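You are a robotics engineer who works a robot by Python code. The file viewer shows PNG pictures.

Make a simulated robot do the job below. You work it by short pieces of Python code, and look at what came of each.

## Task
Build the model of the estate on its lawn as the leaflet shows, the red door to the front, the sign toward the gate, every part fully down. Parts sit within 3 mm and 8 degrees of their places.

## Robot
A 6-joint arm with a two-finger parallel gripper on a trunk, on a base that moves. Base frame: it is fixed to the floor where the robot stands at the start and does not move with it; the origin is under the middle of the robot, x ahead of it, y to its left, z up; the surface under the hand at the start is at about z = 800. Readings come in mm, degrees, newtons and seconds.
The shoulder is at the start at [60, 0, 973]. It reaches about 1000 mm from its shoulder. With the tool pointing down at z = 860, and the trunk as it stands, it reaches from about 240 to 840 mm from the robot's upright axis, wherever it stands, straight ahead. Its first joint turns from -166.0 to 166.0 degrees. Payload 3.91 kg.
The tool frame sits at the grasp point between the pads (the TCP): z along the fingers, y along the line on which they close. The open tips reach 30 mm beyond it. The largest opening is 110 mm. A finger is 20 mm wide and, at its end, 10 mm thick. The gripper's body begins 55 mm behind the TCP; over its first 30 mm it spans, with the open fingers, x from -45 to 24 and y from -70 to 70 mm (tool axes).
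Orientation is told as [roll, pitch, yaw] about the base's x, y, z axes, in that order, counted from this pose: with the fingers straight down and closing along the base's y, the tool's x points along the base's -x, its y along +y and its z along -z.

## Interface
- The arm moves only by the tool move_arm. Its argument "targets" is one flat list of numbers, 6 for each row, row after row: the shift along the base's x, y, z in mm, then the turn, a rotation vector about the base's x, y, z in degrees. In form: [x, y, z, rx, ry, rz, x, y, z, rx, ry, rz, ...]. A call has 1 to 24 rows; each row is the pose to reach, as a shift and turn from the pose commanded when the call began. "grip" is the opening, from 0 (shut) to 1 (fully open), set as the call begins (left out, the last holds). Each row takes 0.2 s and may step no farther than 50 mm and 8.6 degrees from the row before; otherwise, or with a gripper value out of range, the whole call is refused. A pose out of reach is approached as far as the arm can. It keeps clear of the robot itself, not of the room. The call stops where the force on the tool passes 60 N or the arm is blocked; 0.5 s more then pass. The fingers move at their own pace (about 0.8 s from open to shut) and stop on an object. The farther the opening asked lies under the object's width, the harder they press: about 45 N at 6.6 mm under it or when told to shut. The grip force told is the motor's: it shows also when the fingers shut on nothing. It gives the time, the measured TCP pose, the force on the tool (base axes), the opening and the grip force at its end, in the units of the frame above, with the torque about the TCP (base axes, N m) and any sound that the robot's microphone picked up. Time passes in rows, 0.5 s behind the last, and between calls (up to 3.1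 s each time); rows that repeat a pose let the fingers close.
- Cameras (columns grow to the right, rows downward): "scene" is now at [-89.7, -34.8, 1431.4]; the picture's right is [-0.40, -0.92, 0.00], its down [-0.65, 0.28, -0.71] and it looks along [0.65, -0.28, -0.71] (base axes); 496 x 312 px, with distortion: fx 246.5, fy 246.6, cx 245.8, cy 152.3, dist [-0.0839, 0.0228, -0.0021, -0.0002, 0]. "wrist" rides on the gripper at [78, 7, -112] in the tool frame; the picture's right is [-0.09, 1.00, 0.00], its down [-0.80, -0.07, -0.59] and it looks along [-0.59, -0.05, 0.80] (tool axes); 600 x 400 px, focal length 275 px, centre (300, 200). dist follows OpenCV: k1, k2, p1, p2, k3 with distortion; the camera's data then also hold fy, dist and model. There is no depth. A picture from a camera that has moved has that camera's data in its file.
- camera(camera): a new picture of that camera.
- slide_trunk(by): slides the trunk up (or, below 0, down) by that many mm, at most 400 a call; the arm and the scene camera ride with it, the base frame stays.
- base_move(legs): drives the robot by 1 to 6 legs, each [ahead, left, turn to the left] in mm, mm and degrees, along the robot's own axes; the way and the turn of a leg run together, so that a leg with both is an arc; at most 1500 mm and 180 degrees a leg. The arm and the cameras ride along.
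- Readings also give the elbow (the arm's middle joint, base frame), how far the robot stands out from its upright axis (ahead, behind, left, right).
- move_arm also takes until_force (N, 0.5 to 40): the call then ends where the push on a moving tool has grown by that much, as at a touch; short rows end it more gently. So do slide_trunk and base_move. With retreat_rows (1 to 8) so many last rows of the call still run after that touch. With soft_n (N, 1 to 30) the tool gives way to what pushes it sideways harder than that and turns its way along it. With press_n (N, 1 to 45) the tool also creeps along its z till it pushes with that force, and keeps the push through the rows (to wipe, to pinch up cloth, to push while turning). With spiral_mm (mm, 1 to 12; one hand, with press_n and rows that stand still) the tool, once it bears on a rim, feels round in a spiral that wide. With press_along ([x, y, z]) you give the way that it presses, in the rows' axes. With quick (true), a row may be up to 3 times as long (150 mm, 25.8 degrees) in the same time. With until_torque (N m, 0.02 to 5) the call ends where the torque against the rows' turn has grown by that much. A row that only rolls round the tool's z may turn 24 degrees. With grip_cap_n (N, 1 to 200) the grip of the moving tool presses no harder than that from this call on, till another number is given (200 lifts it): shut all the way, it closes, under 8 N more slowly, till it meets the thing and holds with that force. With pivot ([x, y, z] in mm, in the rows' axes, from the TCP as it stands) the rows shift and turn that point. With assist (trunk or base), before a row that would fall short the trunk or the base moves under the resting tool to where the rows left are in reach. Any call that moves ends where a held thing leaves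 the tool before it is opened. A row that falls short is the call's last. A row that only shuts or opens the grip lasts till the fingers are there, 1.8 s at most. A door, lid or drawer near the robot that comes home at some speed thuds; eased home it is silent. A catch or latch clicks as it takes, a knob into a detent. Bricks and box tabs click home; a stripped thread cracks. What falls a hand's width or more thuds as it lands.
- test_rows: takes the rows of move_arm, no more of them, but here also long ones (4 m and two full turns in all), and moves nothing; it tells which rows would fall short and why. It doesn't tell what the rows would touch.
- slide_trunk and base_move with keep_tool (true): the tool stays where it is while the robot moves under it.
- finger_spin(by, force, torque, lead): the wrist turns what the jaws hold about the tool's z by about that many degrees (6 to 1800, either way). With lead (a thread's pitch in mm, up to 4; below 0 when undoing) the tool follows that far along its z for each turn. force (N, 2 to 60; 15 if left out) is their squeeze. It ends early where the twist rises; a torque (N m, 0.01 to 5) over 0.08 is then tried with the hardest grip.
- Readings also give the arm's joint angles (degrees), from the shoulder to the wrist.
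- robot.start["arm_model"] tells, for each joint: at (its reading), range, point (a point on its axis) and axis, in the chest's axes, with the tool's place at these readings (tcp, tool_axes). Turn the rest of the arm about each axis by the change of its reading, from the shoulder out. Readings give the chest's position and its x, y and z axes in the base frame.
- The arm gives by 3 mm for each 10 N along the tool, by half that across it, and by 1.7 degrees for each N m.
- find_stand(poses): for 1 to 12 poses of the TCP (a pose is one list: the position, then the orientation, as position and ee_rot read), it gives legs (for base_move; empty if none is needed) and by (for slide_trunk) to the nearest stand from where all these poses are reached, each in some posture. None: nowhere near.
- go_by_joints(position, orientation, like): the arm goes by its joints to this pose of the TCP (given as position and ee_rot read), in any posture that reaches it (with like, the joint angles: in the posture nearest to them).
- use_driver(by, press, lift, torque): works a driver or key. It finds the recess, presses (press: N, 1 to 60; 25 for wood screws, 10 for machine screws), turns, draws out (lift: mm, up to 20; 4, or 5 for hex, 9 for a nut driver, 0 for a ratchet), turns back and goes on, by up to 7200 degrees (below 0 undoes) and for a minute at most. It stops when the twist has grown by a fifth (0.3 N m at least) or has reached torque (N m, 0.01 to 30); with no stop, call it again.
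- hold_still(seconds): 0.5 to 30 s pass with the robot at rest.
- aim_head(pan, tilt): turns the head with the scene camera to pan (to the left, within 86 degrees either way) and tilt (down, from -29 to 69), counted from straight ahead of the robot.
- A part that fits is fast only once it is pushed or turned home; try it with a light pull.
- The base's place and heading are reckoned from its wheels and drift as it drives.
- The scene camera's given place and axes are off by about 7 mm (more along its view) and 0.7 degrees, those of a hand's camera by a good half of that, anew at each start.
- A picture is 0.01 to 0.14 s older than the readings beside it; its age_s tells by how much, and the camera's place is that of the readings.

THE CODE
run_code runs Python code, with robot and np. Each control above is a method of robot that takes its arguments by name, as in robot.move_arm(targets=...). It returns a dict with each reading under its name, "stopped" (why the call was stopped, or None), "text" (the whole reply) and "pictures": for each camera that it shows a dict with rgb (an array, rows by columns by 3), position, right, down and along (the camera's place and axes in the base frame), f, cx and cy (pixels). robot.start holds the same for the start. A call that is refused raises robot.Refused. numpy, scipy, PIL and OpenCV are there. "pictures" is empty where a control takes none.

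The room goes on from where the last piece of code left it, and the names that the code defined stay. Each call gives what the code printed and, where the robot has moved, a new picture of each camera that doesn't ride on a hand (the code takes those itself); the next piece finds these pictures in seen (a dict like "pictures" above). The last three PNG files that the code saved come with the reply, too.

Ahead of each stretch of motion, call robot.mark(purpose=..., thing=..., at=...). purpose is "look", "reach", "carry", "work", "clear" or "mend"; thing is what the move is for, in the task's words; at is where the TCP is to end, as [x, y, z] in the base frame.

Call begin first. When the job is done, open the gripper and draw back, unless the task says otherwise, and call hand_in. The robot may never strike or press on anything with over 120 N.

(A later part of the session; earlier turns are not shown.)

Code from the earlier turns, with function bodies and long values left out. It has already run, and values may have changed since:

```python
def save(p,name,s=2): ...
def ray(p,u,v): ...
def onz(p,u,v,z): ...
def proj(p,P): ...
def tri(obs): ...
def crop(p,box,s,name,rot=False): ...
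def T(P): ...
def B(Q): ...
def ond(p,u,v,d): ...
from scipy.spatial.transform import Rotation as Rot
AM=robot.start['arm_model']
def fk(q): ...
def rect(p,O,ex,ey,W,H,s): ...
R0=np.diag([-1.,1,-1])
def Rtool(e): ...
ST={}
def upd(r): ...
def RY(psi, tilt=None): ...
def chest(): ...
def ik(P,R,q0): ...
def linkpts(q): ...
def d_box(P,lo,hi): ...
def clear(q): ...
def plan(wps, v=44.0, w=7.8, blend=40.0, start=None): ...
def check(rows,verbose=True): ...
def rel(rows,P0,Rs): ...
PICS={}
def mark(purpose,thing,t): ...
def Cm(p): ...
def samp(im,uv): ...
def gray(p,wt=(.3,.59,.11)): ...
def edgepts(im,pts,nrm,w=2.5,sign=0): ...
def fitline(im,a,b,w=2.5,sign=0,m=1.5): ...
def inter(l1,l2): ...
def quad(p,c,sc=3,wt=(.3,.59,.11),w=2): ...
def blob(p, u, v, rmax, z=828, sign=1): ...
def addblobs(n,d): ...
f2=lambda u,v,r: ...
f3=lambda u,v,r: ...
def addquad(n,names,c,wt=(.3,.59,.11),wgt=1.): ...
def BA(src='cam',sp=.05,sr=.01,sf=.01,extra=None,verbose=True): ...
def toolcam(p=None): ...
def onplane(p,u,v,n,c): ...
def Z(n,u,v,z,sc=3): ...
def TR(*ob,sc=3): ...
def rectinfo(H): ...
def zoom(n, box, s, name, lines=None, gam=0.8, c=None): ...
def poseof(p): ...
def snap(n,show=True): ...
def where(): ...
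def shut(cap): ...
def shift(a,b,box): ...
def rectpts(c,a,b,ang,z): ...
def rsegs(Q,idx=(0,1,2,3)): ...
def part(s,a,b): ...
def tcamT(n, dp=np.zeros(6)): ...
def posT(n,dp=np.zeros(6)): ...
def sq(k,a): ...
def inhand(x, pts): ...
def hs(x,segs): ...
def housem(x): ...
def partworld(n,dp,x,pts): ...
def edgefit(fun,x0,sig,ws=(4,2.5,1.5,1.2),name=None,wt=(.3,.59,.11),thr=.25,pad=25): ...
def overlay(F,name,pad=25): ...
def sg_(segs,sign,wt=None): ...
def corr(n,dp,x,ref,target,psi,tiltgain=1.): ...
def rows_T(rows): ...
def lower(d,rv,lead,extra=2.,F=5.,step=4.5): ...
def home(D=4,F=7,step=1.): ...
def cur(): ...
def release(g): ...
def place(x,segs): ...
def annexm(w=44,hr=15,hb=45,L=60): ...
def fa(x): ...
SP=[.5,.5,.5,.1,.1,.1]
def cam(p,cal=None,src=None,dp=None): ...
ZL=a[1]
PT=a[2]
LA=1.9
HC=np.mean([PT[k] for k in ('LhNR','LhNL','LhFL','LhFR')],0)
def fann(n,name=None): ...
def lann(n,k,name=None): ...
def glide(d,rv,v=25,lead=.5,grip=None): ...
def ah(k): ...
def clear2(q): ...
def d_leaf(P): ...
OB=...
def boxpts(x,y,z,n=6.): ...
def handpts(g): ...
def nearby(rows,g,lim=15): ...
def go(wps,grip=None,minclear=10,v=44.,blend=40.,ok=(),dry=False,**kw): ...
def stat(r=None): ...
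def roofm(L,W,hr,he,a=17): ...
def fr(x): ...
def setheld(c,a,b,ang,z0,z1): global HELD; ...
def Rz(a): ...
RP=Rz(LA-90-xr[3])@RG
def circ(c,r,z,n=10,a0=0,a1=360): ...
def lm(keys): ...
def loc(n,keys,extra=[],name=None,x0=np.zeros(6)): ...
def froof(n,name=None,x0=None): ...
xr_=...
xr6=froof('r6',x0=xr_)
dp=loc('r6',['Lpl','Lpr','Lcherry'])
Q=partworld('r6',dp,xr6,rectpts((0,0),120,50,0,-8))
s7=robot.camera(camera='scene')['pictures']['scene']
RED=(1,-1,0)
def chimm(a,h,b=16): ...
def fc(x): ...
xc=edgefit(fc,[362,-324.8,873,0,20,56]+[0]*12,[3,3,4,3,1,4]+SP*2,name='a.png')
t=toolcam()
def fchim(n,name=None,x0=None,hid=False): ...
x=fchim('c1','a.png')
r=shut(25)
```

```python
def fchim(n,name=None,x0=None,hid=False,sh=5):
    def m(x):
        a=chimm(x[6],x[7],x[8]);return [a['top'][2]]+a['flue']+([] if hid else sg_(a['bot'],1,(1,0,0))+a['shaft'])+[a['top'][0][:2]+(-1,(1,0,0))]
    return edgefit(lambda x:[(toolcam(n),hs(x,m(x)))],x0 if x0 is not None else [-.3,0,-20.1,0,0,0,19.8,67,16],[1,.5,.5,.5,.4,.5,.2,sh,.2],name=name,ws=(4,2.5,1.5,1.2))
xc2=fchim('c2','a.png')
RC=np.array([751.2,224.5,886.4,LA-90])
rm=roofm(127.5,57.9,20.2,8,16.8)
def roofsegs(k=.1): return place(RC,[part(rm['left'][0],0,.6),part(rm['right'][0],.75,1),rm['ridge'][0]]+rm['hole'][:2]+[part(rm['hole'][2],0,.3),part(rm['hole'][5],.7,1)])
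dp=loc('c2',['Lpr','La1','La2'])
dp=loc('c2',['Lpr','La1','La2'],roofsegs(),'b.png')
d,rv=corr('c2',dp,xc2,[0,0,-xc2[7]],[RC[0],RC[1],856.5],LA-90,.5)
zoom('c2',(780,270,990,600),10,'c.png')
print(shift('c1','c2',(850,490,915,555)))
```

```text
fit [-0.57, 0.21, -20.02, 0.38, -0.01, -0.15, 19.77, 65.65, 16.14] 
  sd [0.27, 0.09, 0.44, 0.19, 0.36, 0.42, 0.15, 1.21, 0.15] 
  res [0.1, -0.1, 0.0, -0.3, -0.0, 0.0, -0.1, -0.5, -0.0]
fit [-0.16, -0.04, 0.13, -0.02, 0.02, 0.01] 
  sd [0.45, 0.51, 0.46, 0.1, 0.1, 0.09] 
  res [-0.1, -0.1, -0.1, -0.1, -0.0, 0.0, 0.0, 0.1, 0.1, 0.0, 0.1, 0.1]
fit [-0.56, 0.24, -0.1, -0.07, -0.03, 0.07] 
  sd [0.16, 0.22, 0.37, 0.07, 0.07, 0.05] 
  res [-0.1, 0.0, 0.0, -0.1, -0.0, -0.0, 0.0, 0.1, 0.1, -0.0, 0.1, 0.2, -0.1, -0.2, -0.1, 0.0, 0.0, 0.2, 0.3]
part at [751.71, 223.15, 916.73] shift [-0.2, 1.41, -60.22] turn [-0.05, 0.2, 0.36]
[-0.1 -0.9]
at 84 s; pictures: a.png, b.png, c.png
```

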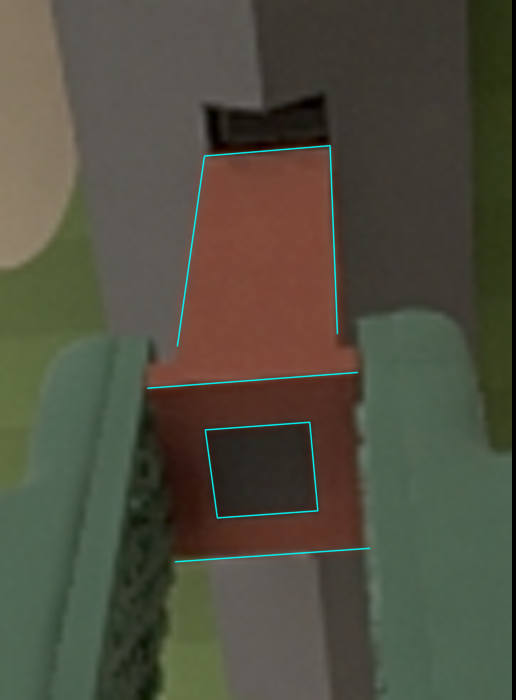

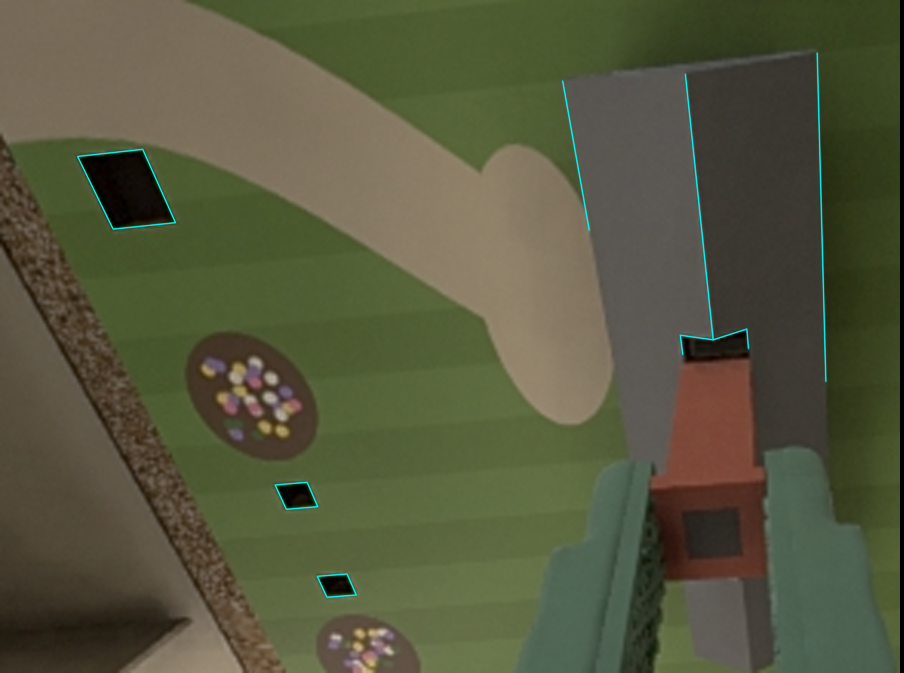

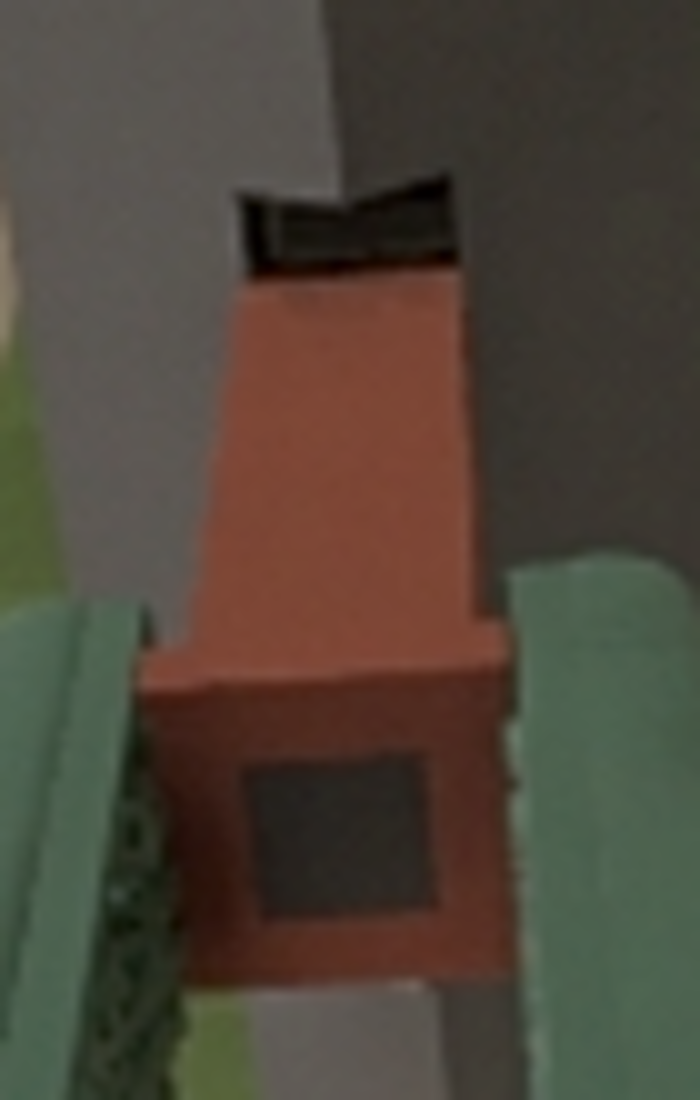

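```python
r=lower(d,rv,3.5,extra=6,F=6,step=3.5);snap('c3')
```

```text
t 88.4 T [750.6 224.5 941.8] rot [0.0, 0.1, -112.8] psi -87.9 F [ 0.5 -0.9  0.8] tq [-0.04, -0.01, 0.01] gap 19.2 gf 21.9 chest z 1118.0
  > stopped in row 19: the force on the tool changed by as much as was asked; the commanded pose now lies on the row's line, as far along as the tool got
  at [751.03, 224.43, 941.91] psi,ry,rx [-87.95, -0.0, 0.12]
at 88 s; pictures: scene, c3.png
```

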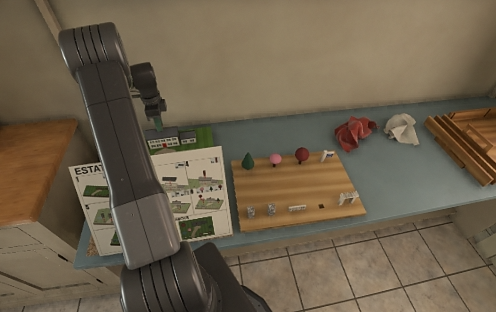

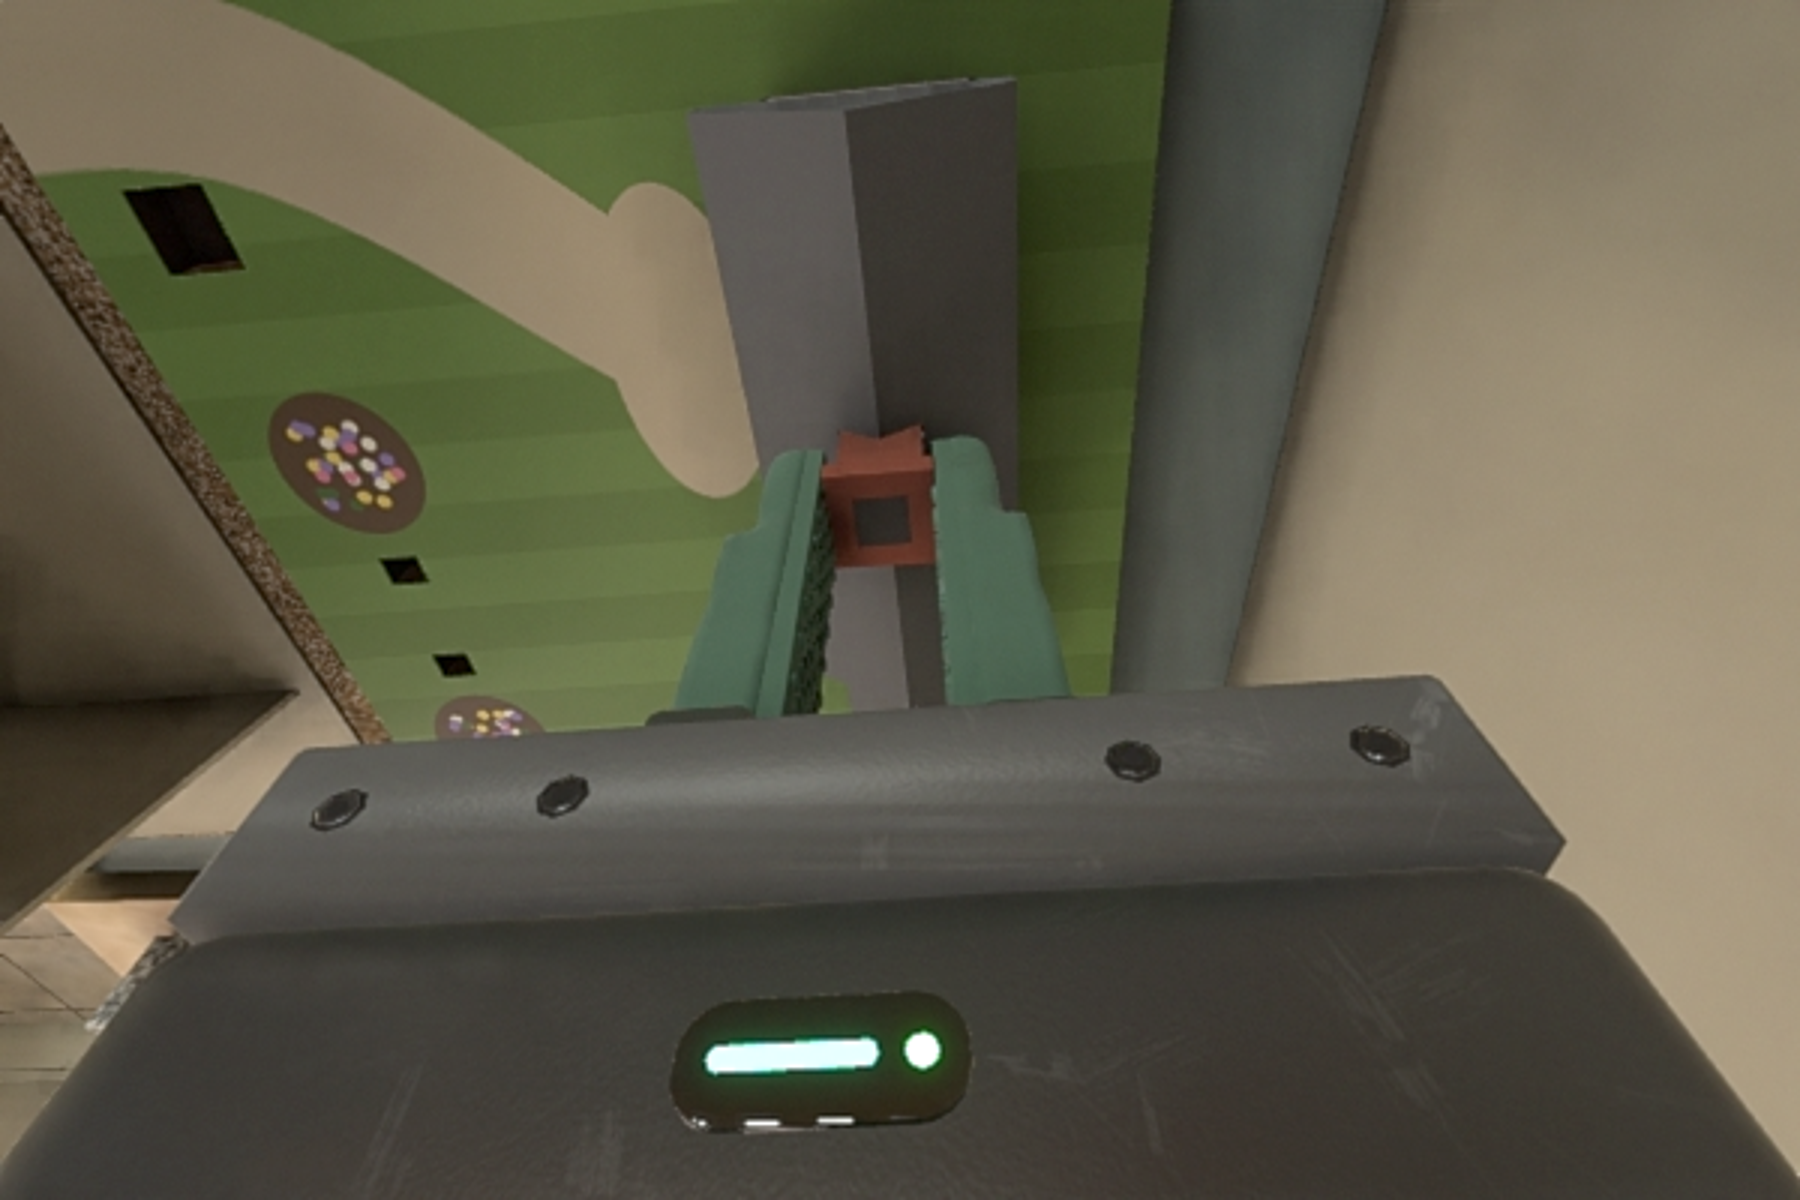

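```python
def cl(t,R,q0=None):
    q,e=ik(B(t),R,q0 or [20,55,0,85,0,40,float(-Rot.from_matrix(R@R0.T).as_euler('zyx',degrees=True)[0]-20)]);c=clear(q);print(t,q,round(e,1),round(c[0]),c[1:],clear2(q)['f0f1'])
cl([365.5,-146.7,877],RY(-90));cl([570,262.8,882],RY(91.9))
for tx in (10,15,20):
    cl([367,-80,876],RY(90,[tx,0,0]));cl([567.7,330,881],RY(91.9,[tx,0,0]))
cl([568.8,298.7,880],RY(91.9));cl([565,416.5,900],RY(91.9));cl([565,416.5,900],RY(1.9));cl([584,134,890],RY(91.9))
HELD=None
mark('clear','the chimney',[751,224.5,1000])
release(36);snap('c4',False);print(shift('c3','c4',(850,490,915,555)))
OB['chim']=(751.2,224.5,10,10,LA,922);OB['p1']=(367,-75,10,10,0,864);OB['p2']=(365.5,-146.7,10,10,0,864)
mark('reach','the first gate pillar',[365.5,-146.7,877])
go([([751,224,1005],RY(-88.1)),([620,-130,1015],RY(-89)),([420,-165,990],RY(-90)),([365.5,-147,930],RY(-91.3))],blend=40,grip=40);where()
snap('p0')
```

```text
[365.5, -146.7, 877] [ 61.1  49.    0.  110.8   0.2  20.1  53.7] 0.0 38 ('camcam', 'leaflet') 47
[570, 262.8, 882] [  0.5  53.7   0.   91.7  -0.1  34.4 -67.4] 0.0 5 ('gltl', 'leaflet') 37
[367, -80, 876] [  57.4   48.5    0.   111.    18.9   27.1 -139.8] 0.0 25 ('f0f1', 'leaflet') 25
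[567.7, 330, 881] [ -2.7  54.4   0.   87.7  15.8  34.2 -77.1] 0.0 4 ('gltl', 'leaflet') 46
[367, -80, 876] [  60.    49.4    0.   108.3   22.9   33.1 -145.5] 0.0 43 ('glgr', 'leaflet') 44
[567.7, 330, 881] [ -0.5  54.3   0.   87.4  24.5  34.2 -86.4] 0.0 4 ('gltl', 'leaflet') 54
[367, -80, 876] [  62.4   50.5    0.   105.8   25.7   39.  -149.6] 0.0 49 ('glgr', 'leaflet') 63
[567.7, 330, 881] [  2.   54.4   0.   87.   33.2  35.1 -95.7] 0.0 4 ('gltl', 'leaflet') 62
[568.8, 298.7, 880] [ -3.4  54.6   0.   89.8  -0.1  35.5 -63.5] 0.0 4 ('gltl', 'leaflet') 32
[565, 416.5, 900] [-14.5  55.9   0.   80.4  -0.1  43.6 -52.4] 0.0 38 ('f0f1', 'leaflet') 38
[565, 416.5, 900] [-14.5  55.9   0.   80.4  -0.1  43.6  37.6] 0.0 37 ('camcam', 'leaflet') 38
[584, 134, 890] [ 15.8  52.3   0.   93.   -0.   34.6 -82.8] 0.0 17 ('gltl', 'leaflet') 62
t 89.1 T [750.6 224.6 941.9] rot [-0.1, 0.1, -112.8] psi -87.9 F [-0.3 -0.3  0.2] tq [-0.02, -0.01, 0.01] gap 36.1 gf 0.2 chest z 1118.1
  > mean force: [-0.27, -0.36, 0.22]
[0.8 0.1]
rows 19 clear 16 ('glgr', 'wall', array([751.1, 224.4, 959.4])) ikerr 0.0 jointmargin 41 q [ 61.1  40.8   0.  111.    0.1  28.1  55. ]
  near {'chim': (9.8, [751.0, 225.0, 951.0])}
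t 94.1 T [ 365.4 -147.8  931.6] rot [-0.1, -0.4, -116.2] psi -91.3 F [ 0.5  0.3 -0.4] tq [-0.02, 0.01, 0.02] gap 40.2 gf 0.1 chest z 1118.5
  at [364.68, -147.81, 931.11] psi,ry,rx [-91.34, 0.1, -0.31]
at 94 s; pictures: scene, p0.png
```

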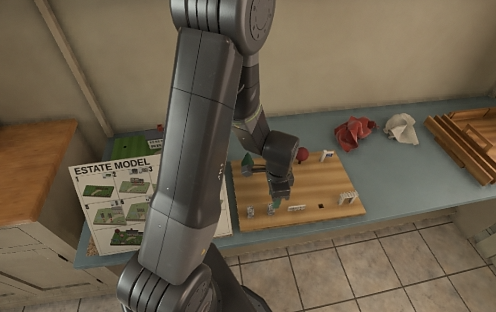

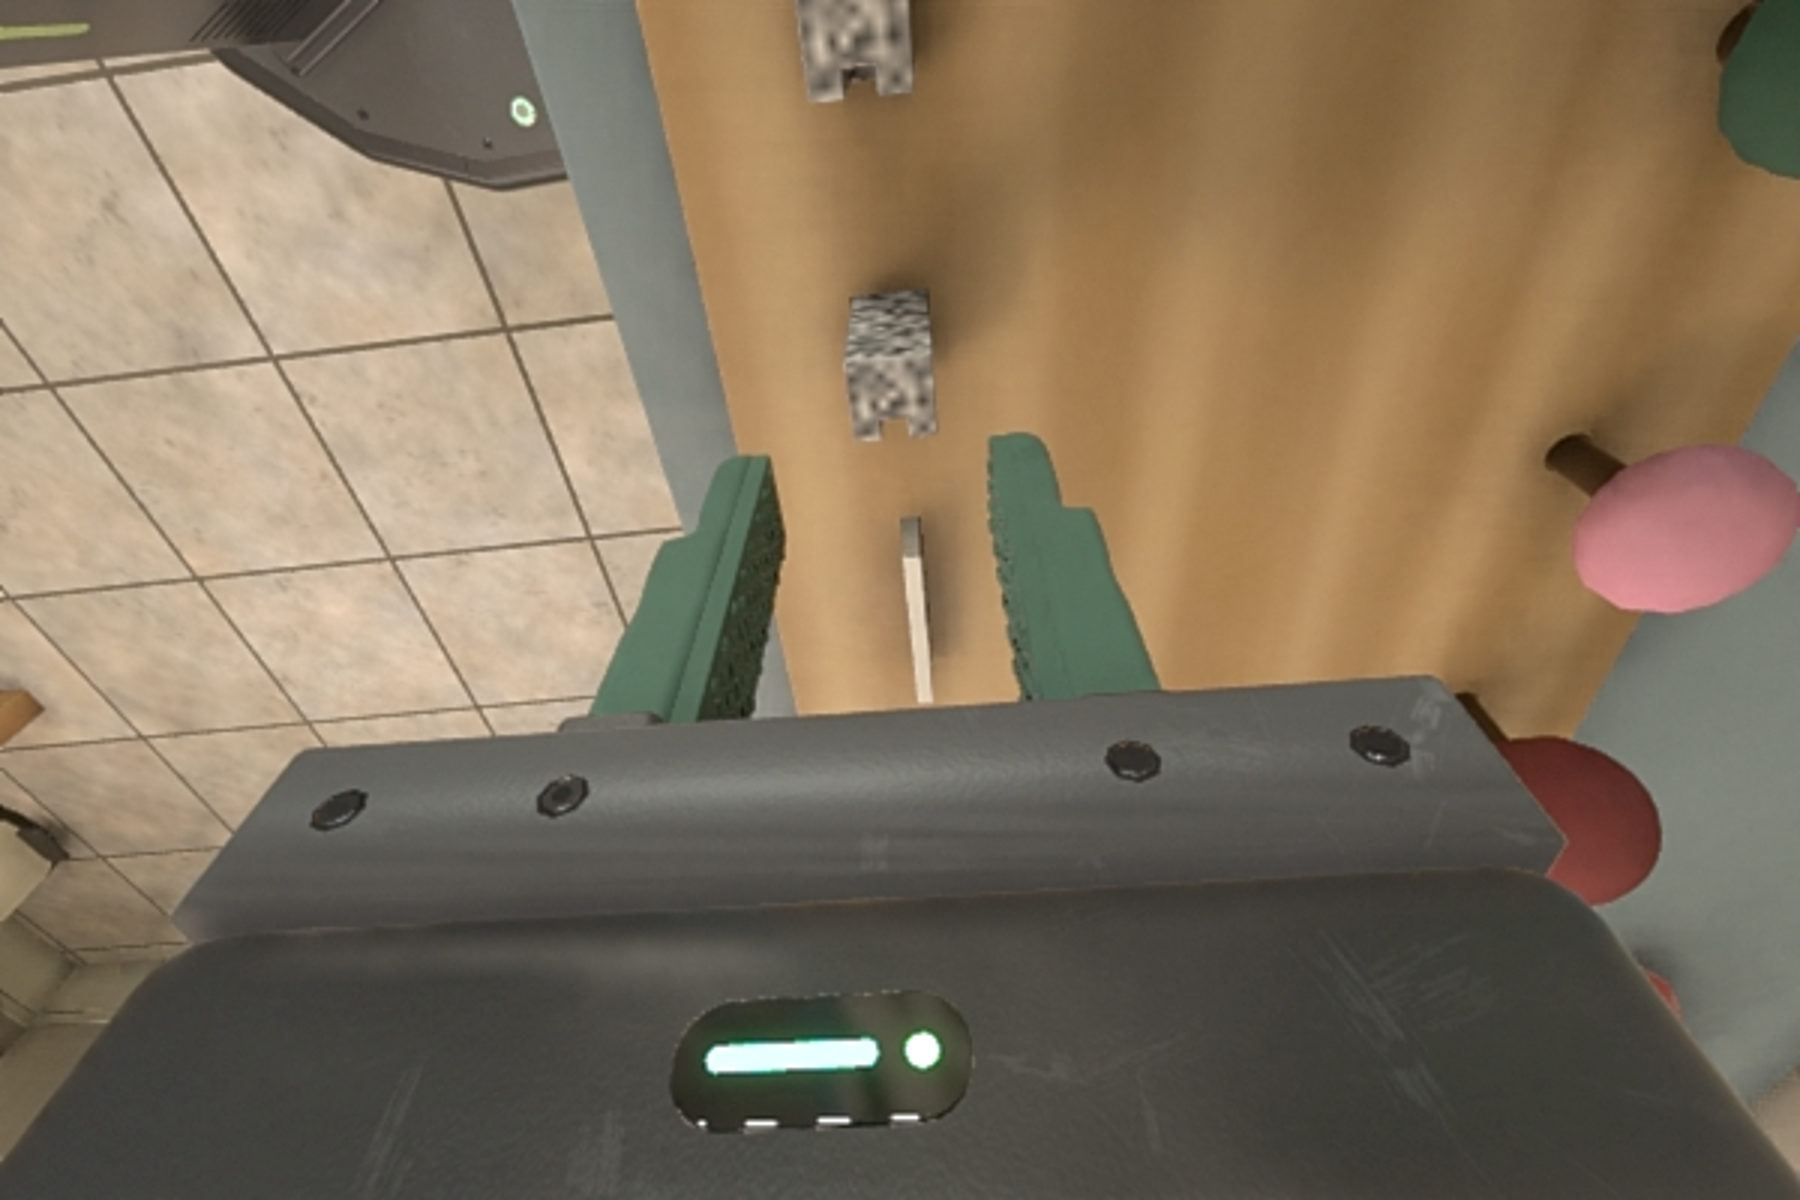

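```python
def linkpts(q):
    c,C=chest();o,p,R=fk(q);h=ST['finger_gap']/2+8
    W=lambda i,x:T(c+C@(o[i][0]@np.array(x,float)+o[i][1]))
    return dict(sh=W(1,[59.6,0,0]),el=W(1,[88.2,4.8,432.1]),f0=W(3,[88,4.8,381]),f1=W(4,[426.6,61.6,312.8]),wr=W(4,[437.6,-2.6,312.8]),
                fl=W(5,[437.6,-2.6,200]),cam=W(6,[355,4.4,225]),tcp=W(6,AM['tcp']),gl=W(6,[447,47,180]),gr=W(6,[447,-52,180]),tl=W(6,[437.7,-2.6+h,85]),tr=W(6,[437.7,-2.6-h,85]))
def gray(p,wt=(.3,.59,.11)):
    a=p['rgb'].astype(float)
    if wt[0]=='n': return 200*(a@np.array(wt[1:],float))/(a.sum(2)/3+10)
    return a@np.array(wt)
GREY=('n',-1,0,1)
def pilm(h,a=20,w=6.6,dp_=5):
    # slot toward -s
    Q=rectpts((0,0),a,a,0,0);Bq=rectpts((0,0),a,a,0,-h);s0_=np.array([-w/2,-a/2,0]);s1_=np.array([w/2,-a/2,0]);e=np.array([0,dp_,0])
    return dict(Q=Q,B=Bq,top=rsegs(Q),bot=rsegs(Bq),v=[(Q[i],Bq[i]) for i in range(4)],slot=[(Q[3],s1_),(s1_,s1_+e),(s1_+e,s0_+e),(s0_+e,s0_),(s0_,Q[0])])
def fp(x):
    m=pilm(x[2]-816);y=np.r_[x[4:6],x[2:4]]
    return [(tcamT('p0'),place(x,[m['top'][0],m['top'][2],m['v'][1],m['v'][2]]+m['slot'])+place(y,[m['top'][0],m['top'][2],m['slot'][0],m['slot'][4]])),
            (tcamT('n0',x[6:12]),place(x,[m['top'][1],m['top'][2],m['v'][0],m['v'][3]])+place(y,[m['top'][1],m['top'][2],m['v'][0],m['v'][3]])),
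            (tcamT('r0',x[12:18]),place(x,[m['top'][0],m['v'][1],m['v'][3],m['slot'][0],m['slot'][4]])+place(y,[m['top'][1],m['v'][2],m['v'][3],m['slot'][0]])),
            (tcamT('c0',x[18:24]),place(x,[m['top'][1],m['top'][2],m['v'][1],m['v'][3]]))]
xp=edgefit(fp,[365.5,-146.7,863,-1.3,367,-75]+[0]*18,[3,3,3,1,3,3]+SP*3,name='a.png',wt=GREY)
```

```text
fit [366.35, -145.13, 861.33, -1.42, 368.01, -75.11, 0.02, 0.3, -0.28, -0.01, -0.01, -0.03, -0.28, -0.22, -0.05, -0.02, 0.01, -0.01, 0.49, -0.41, -0.02, -0.03, -0.02, -0.06] 
  sd [0.08, 0.19, 0.4, 0.3, 0.09, 0.09, 0.19, 0.34, 0.46, 0.1, 0.09, 0.08, 0.3, 0.25, 0.39, 0.09, 0.09, 0.09, 0.33, 0.42, 0.44, 0.09, 0.09, 0.09] 
  res [-0.2, 0.3, 0.4, 0.3, 0.7, 0.0, 0.7, 0.1, 0.1, 0.0, -0.2, 0.0, -0.1, 0.1, -0.1, 0.3, -0.1, -1.1, 0.1, 0.4, -0.2, 0.2, 0.1, -1.3, 0.0, -0.3, -0.0, -0.4, -0.4, -0.2, -0.1, 0.2, -0.4, 0.1]
at 94 s; pictures: none, as the robot has not moved
```

```python
OB['p1']=(368,-75.1,10,10,-1.4,862);OB['p2']=(366.3,-145.1,10,10,-1.4,862)
mark('reach','the first gate pillar',[366.3,-145.6,875])
go([([366.3,-145.6,900],RY(-91.4)),([366.3,-145.6,875],RY(-91.4))],v=25,blend=10);where();snap('p1',False)
def fpil(n,x0,slotnear,name=None,sig=None,wt=GREY,top=True):
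    def m(x):
        a=pilm(x[6]);
        if slotnear: S=[a['v'][0],a['v'][3],a['bot'][3],a['top'][1]];ang=-90
        else: S=[a['v'][1],a['v'][2],a['bot'][1]]+a['slot'];ang=90
        S[0]=part(S[0],.35,1);S[1]=part(S[1],.35,1)
        return place([0,0,0,ang],S)
    return edgefit(lambda x:[(toolcam(n),hs(x,m(x)))],x0,sig or [2,2,1,.5,.5,.6,.7],name=name,ws=(5,3,2,1.5,1.2),wt=wt)
x=fpil('p1',[-.5,0,-13.7,0,0,0,45.3],False,'a.png')
assert abs(x[1])<1.5
r=shut(25);snap('p2',False)
assert 17<r['finger_gap']<21
del OB['p2'];setheld(xp,10,10,0,804,862)
P=T(cur()[0]);t=PT['Lpr']
mark('carry','the first gate pillar',[t[0],t[1],882])
go([([P[0],P[1],925],RY(-91.4)),([420,-160,1000],RY(-75)),([570,-140,1015],RY(-35)),([640,30,1010],RY(20)),([595,235,985],RY(75)),([t[0],t[1],925],RY(91.9))],blend=25,ok=('board',));where()
snap('p3')
```

```text
rows 5 clear 32 ('camcam', 'leaflet', array([ 366.3, -145.6,  875. ])) ikerr 0.0 jointmargin 41 q [ 60.7  49.5   0.  110.6  -0.1  19.8  55.8]
  near {'p2': (10.1, [366.0, -146.0, 877.0])}
t 95.3 T [ 366.9 -146.5  875.1] rot [-0.1, 0.3, -116.2] psi -91.3 F [0.2 0.8 0.2] tq [-0.01, -0.01, -0.02] gap 40.2 gf 0.0 chest z 1118.5
  at [366.47, -146.29, 874.69] psi,ry,rx [-91.33, 0.06, 0.27]
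fit [0.04, 0.46, -13.95, 0.22, 0.05, -0.15, 45.55] 
  sd [0.49, 0.12, 0.68, 0.31, 0.42, 0.48, 0.59] 
  res [0.2, -0.1, -1.3, 1.4, -0.1, 0.8, -0.0, 0.1]
t 97.0 T [ 367.2 -146.9  875.2] rot [0.0, 0.4, -116.2] psi -91.3 F [0.1 0.7 3. ] tq [0.07, -0.05, -0.06] gap 19.5 gf 21.3 chest z 1118.5
  > mean force: [0.16, -0.06, 0.39]
rows 27 clear 37 ('glgr', 'leaflet', array([570. , 262.8, 925. ])) ikerr 0.0 jointmargin 41 q [  0.6  48.9   0.   91.6  -0.1  39.6 -67.4]
  near {'board': (0.0, [367.0, -146.0, 884.0])}
t 104.0 T [570.  264.3 925.1] rot [0.1, 0.0, 67.0] psi 91.9 F [-0.3 -0.  -0.3] tq [0.01, 0.03, 0.0] gap 19.5 gf 21.6 chest z 1119.0
  at [570.36, 264.26, 924.89] psi,ry,rx [91.88, 0.08, 0.03]
at 104 s; pictures: scene, a.png, p3.png
```

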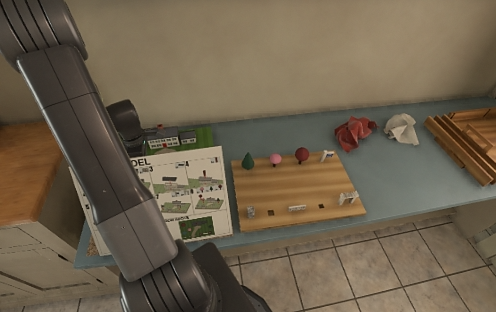

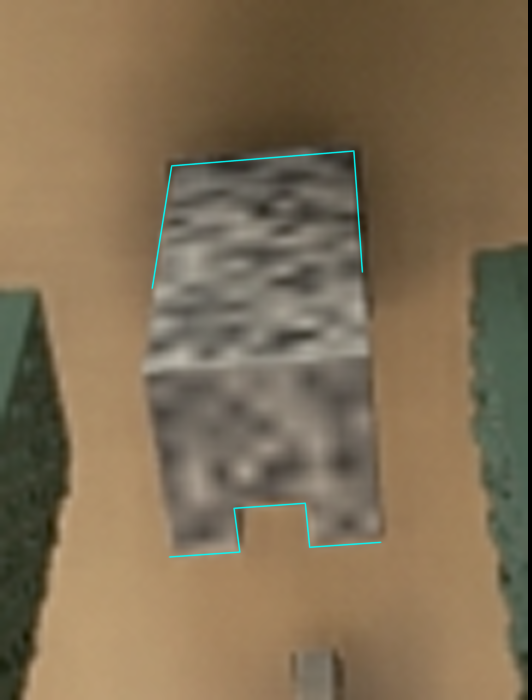

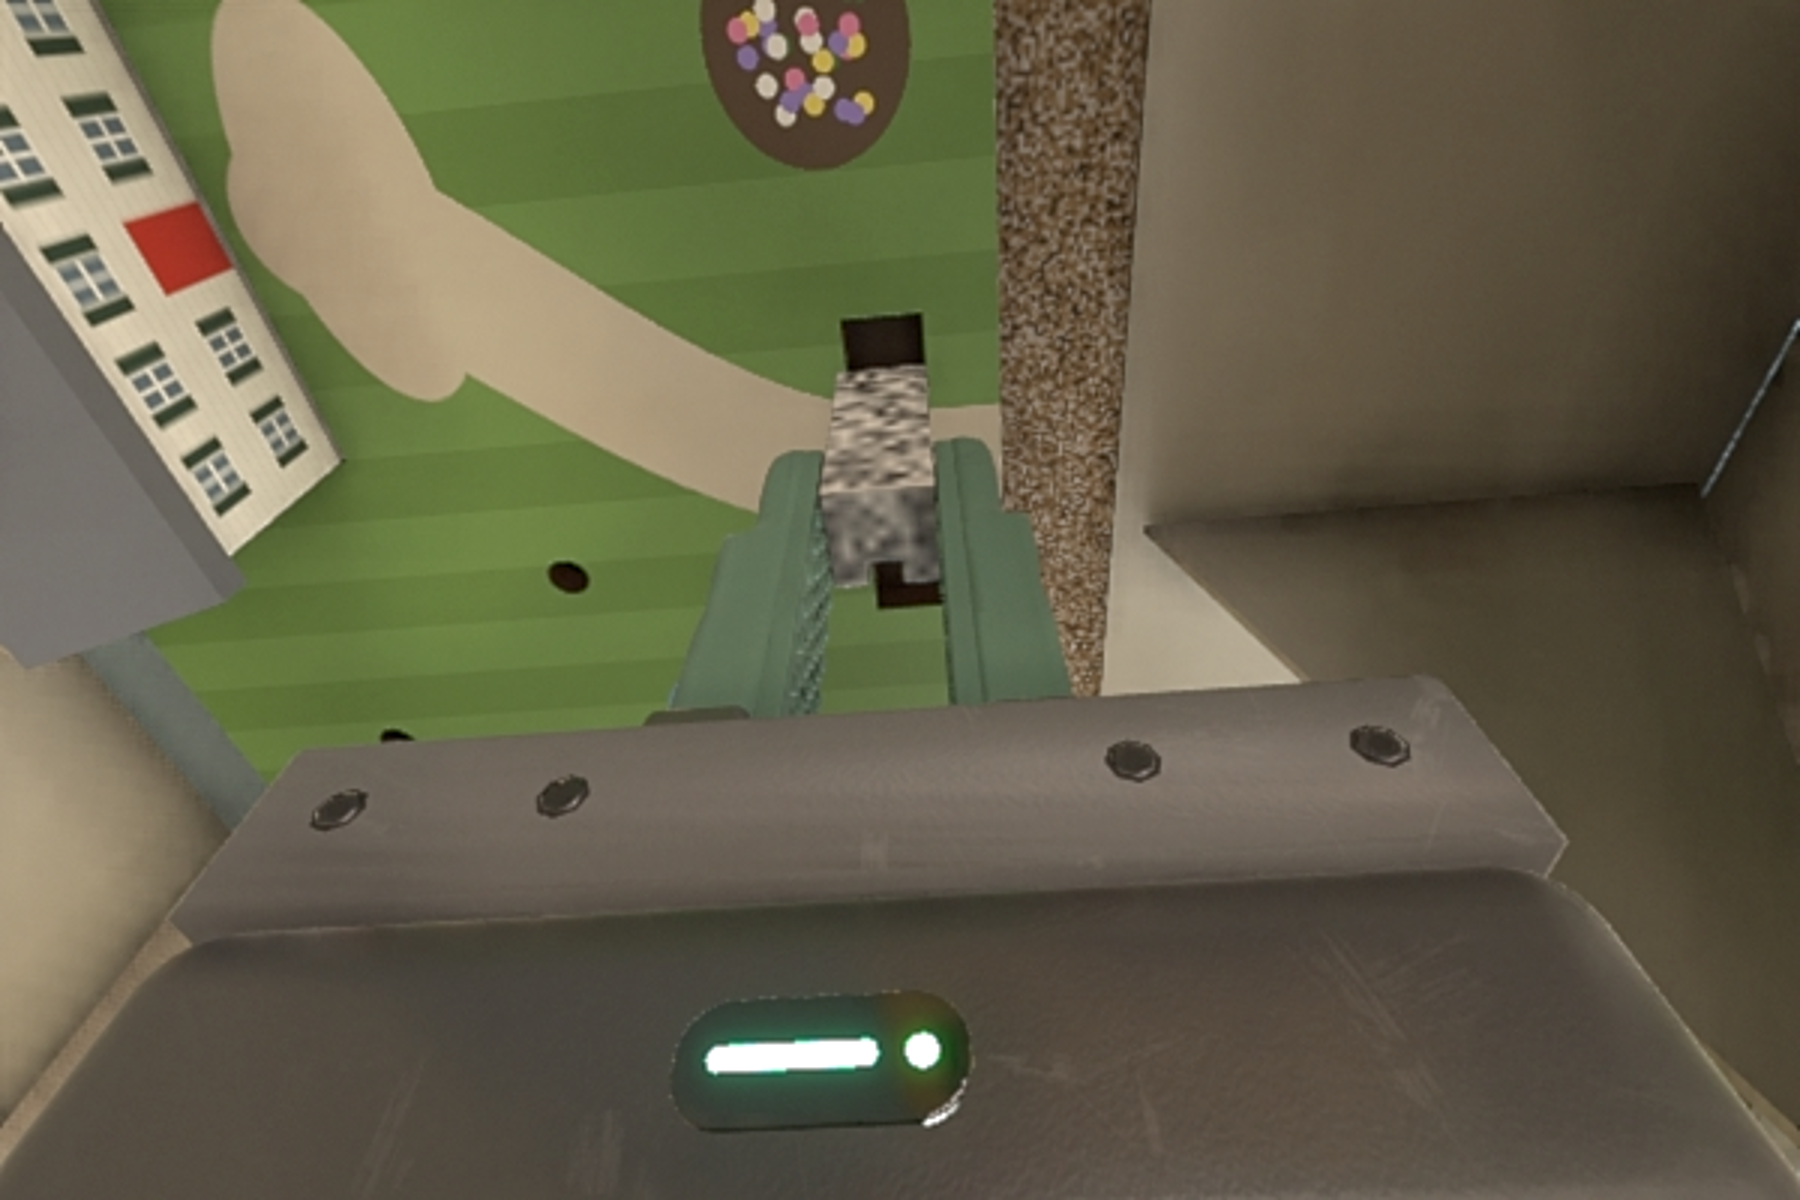

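```python
print(shift('p2','p3',(840,495,925,555)),shift('p2','p3',(845,395,920,480)),shift('p1','p2',(845,395,920,555)))
def fpil2(n,x0,name=None,sh=3,side=(0,0,1),far=(0,0,1)):
    def m(x):
        a=pilm(x[6]);S=sg_([part(a['v'][1],.35,1),part(a['v'][2][::-1],0,.65)],1,side)+sg_([a['bot'][1]],1,(1,1,1))+sg_([a['top'][1]],-1,(1,1,1))+sg_(a['slot'],1,far)
        return place([0,0,0,90],S)
    return edgefit(lambda x:[(toolcam(n),hs(x,m(x)))],x0,[1,1,.5,.4,.3,.5,sh],name=name,ws=(3,2,1.5,1.2))
x2=fpil2('p2',[-.5,0,-13.7,0,0,0,45.3],sh=.6,side=GREY,far=GREY)
x3=fpil2('p3',[-.5,0,-13.7,0,0,0,56],'a.png')
S=lm(['Lpr']);S2=lm(['Lpl'])
dp=loc('p3',['Lcherry'],[S[3],part(S[0],0,.55),part(S[2],.45,1),part(S2[1],.1,1),part(S2[2],0,.45)],'b.png')
d,rv=corr('p3',dp,x3,[0,0,-x3[6]],[*PT['Lpr'][:2],810],LA+90,.5)
c=tcamT('r5',[-0.25, -1.19, -0.53, -0.06, -0.04, 0.03]);zoom('r5',(30,0,300,450),6,'c.png',gam=.45)
```

```text
[-0.3  0.1] [ 0.1 -0.2] [-0.9 -1. ]
fit [-0.44, 0.06, -13.65, 0.22, -0.18, -0.14, 45.07] 
  sd [0.26, 0.1, 0.4, 0.27, 0.25, 0.4, 0.49] 
  res [0.1, -0.1, 0.2, -0.3, 0.1, 0.0, -0.2, 0.3, -0.0]
fit [-0.58, 0.07, -13.88, 0.16, -0.04, 0.02, 56.32] 
  sd [0.28, 0.11, 0.42, 0.24, 0.27, 0.4, 0.86] 
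  res [0.6, 0.2, 0.0, 0.1, -0.0, -0.0, 0.2, 0.1, -0.1]
fit [-0.36, 0.85, -0.64, -0.01, 0.03, -0.01] 
  sd [0.23, 0.27, 0.36, 0.11, 0.1, 0.08] 
  res [-0.0, -0.1, 0.2, 0.1, -0.0, 0.0, 0.1, -0.1, 0.1, 0.1, -0.2, -0.2, -0.2, -0.0, -0.1]
part at [569.66, 264.59, 854.05] shift [0.2, -1.78, -44.05] turn [-0.03, -0.13, 0.01]
at 104 s; pictures: a.png, b.png, c.png
```

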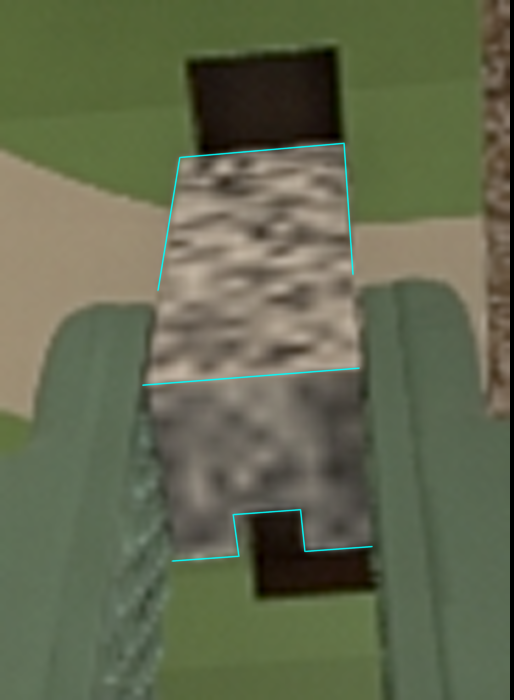

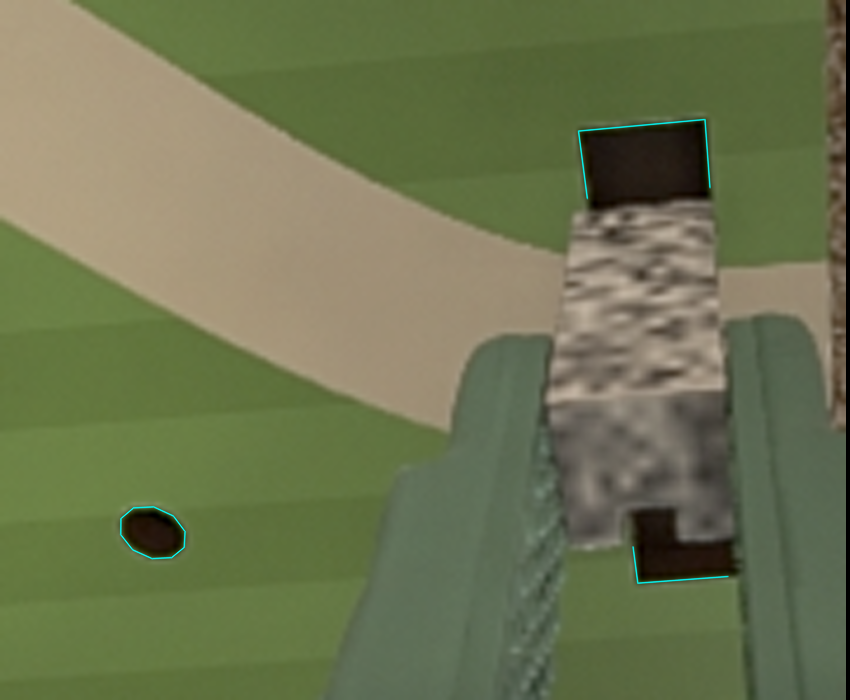

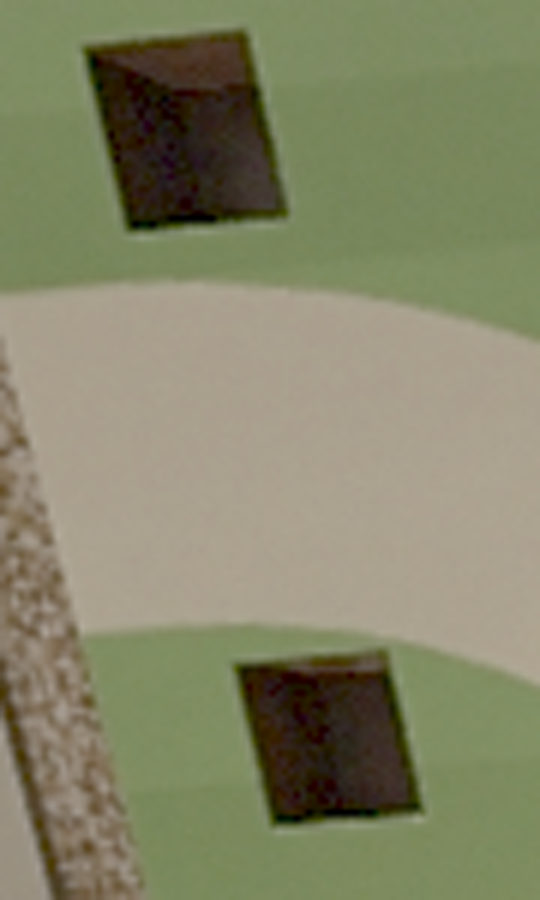

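```python
r=lower(d,rv,15,extra=7,F=6,step=4.);snap('p4')
```

```text
t 107.0 T [569.8 262.3 883.5] rot [0.0, 0.0, 67.0] psi 91.9 F [ 0.6  0.3 -0.6] tq [-0.02, -0.02, -0.01] gap 19.5 gf 21.4 chest z 1118.9
  > stopped in row 12: the force on the tool changed by as much as was asked; the commanded pose now lies on the row's line, as far along as the tool got
  at [569.66, 262.07, 883.73] psi,ry,rx [91.86, -0.04, 0.02]
at 107 s; pictures: scene, p4.png
```

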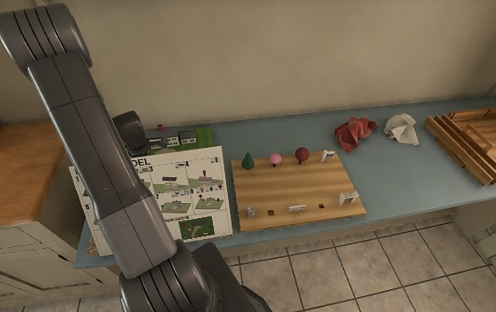

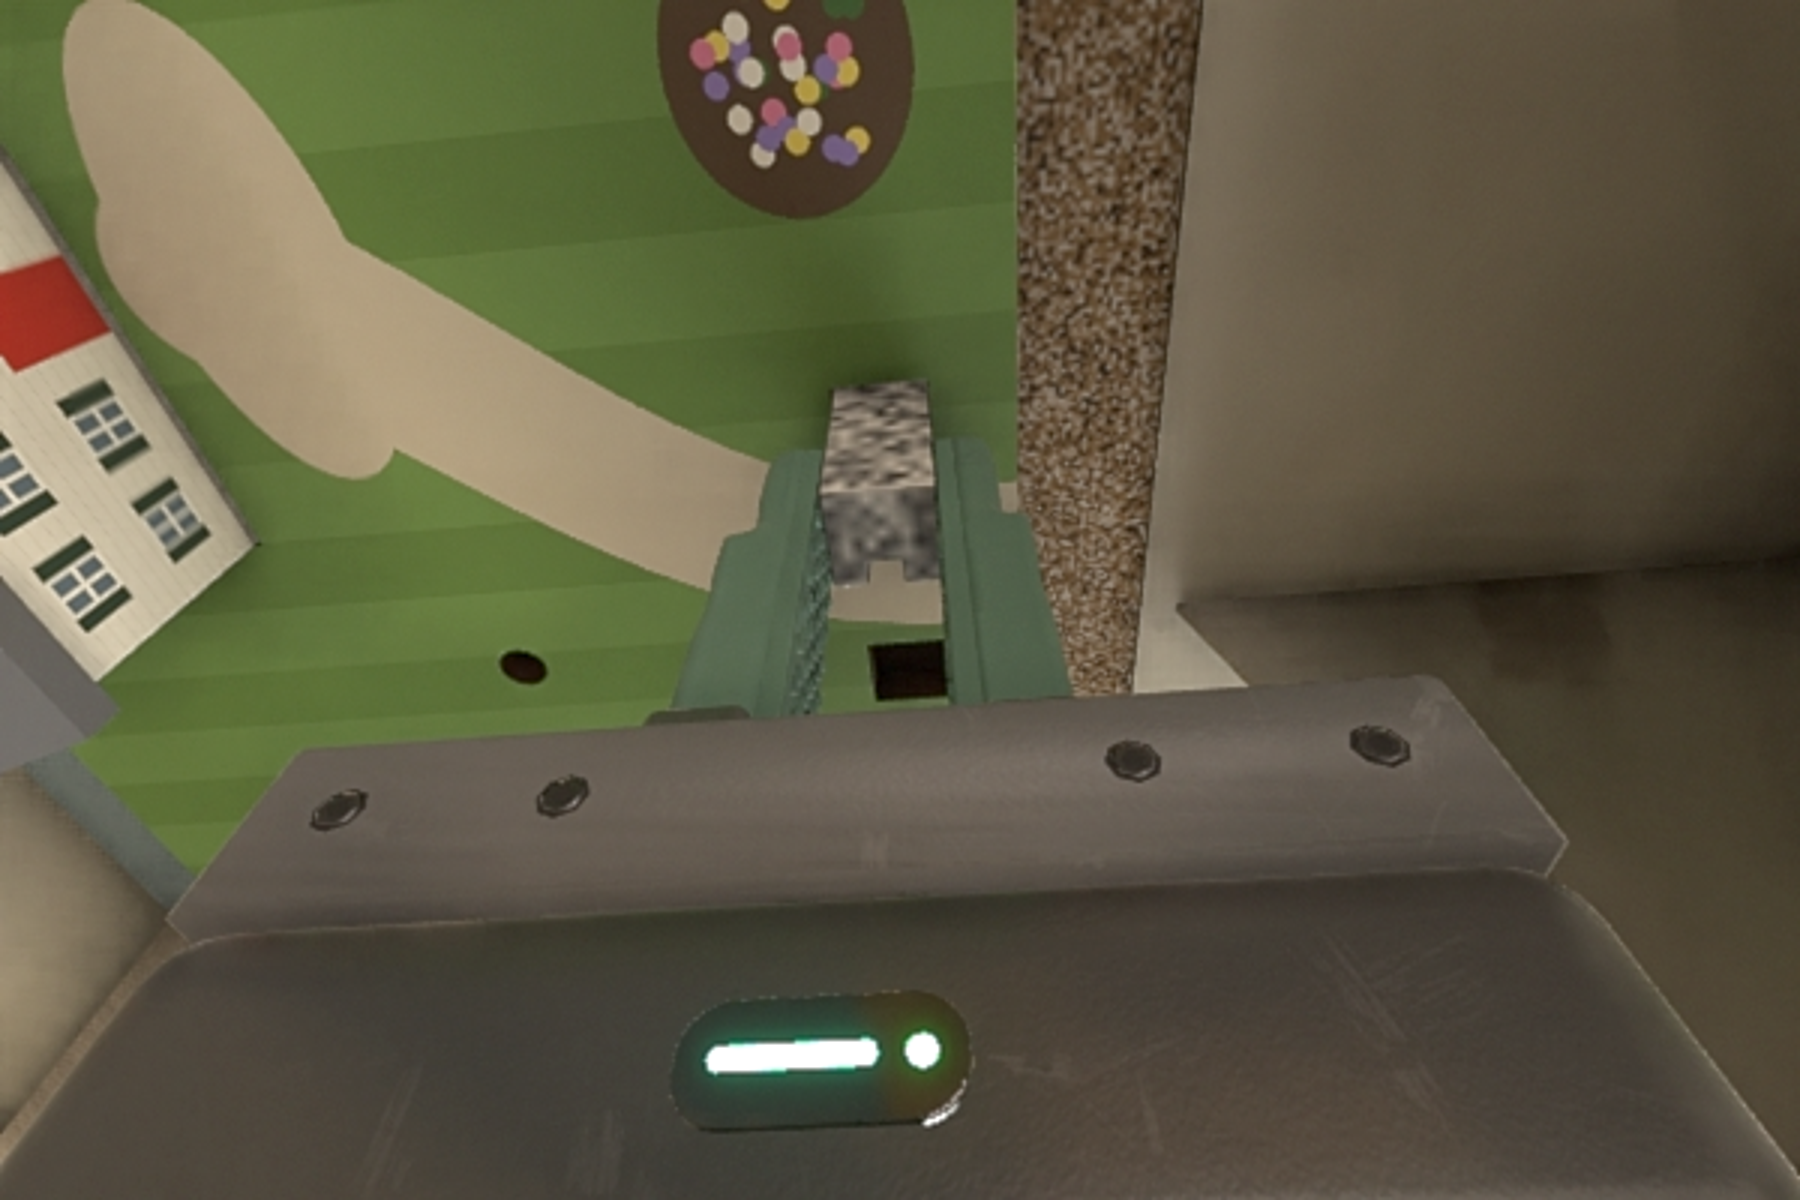

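```python
c=tcamT('r5',np.array([-0.25, -1.19, -0.53, -0.06, -0.04, 0.03]));c=dict(c,rgb=np.clip(((PICS['r5']['rgb'].astype(float)+PICS['r6']['rgb'])/2)*4,0,255))
F=[]
for dep in (12,15):
    Q=rectpts(PT['Lpl'],20.6,20.6,LA,ZL-dep);F.append((c,[part(rsegs(Q)[0],0,.4),part(rsegs(Q)[1],.6,1)]))
overlay(F,'a.png',18)
print(shift('p3','p4',(845,400,920,550)))
```

```text
[-0.  0.]
at 107 s; pictures: a.png
```

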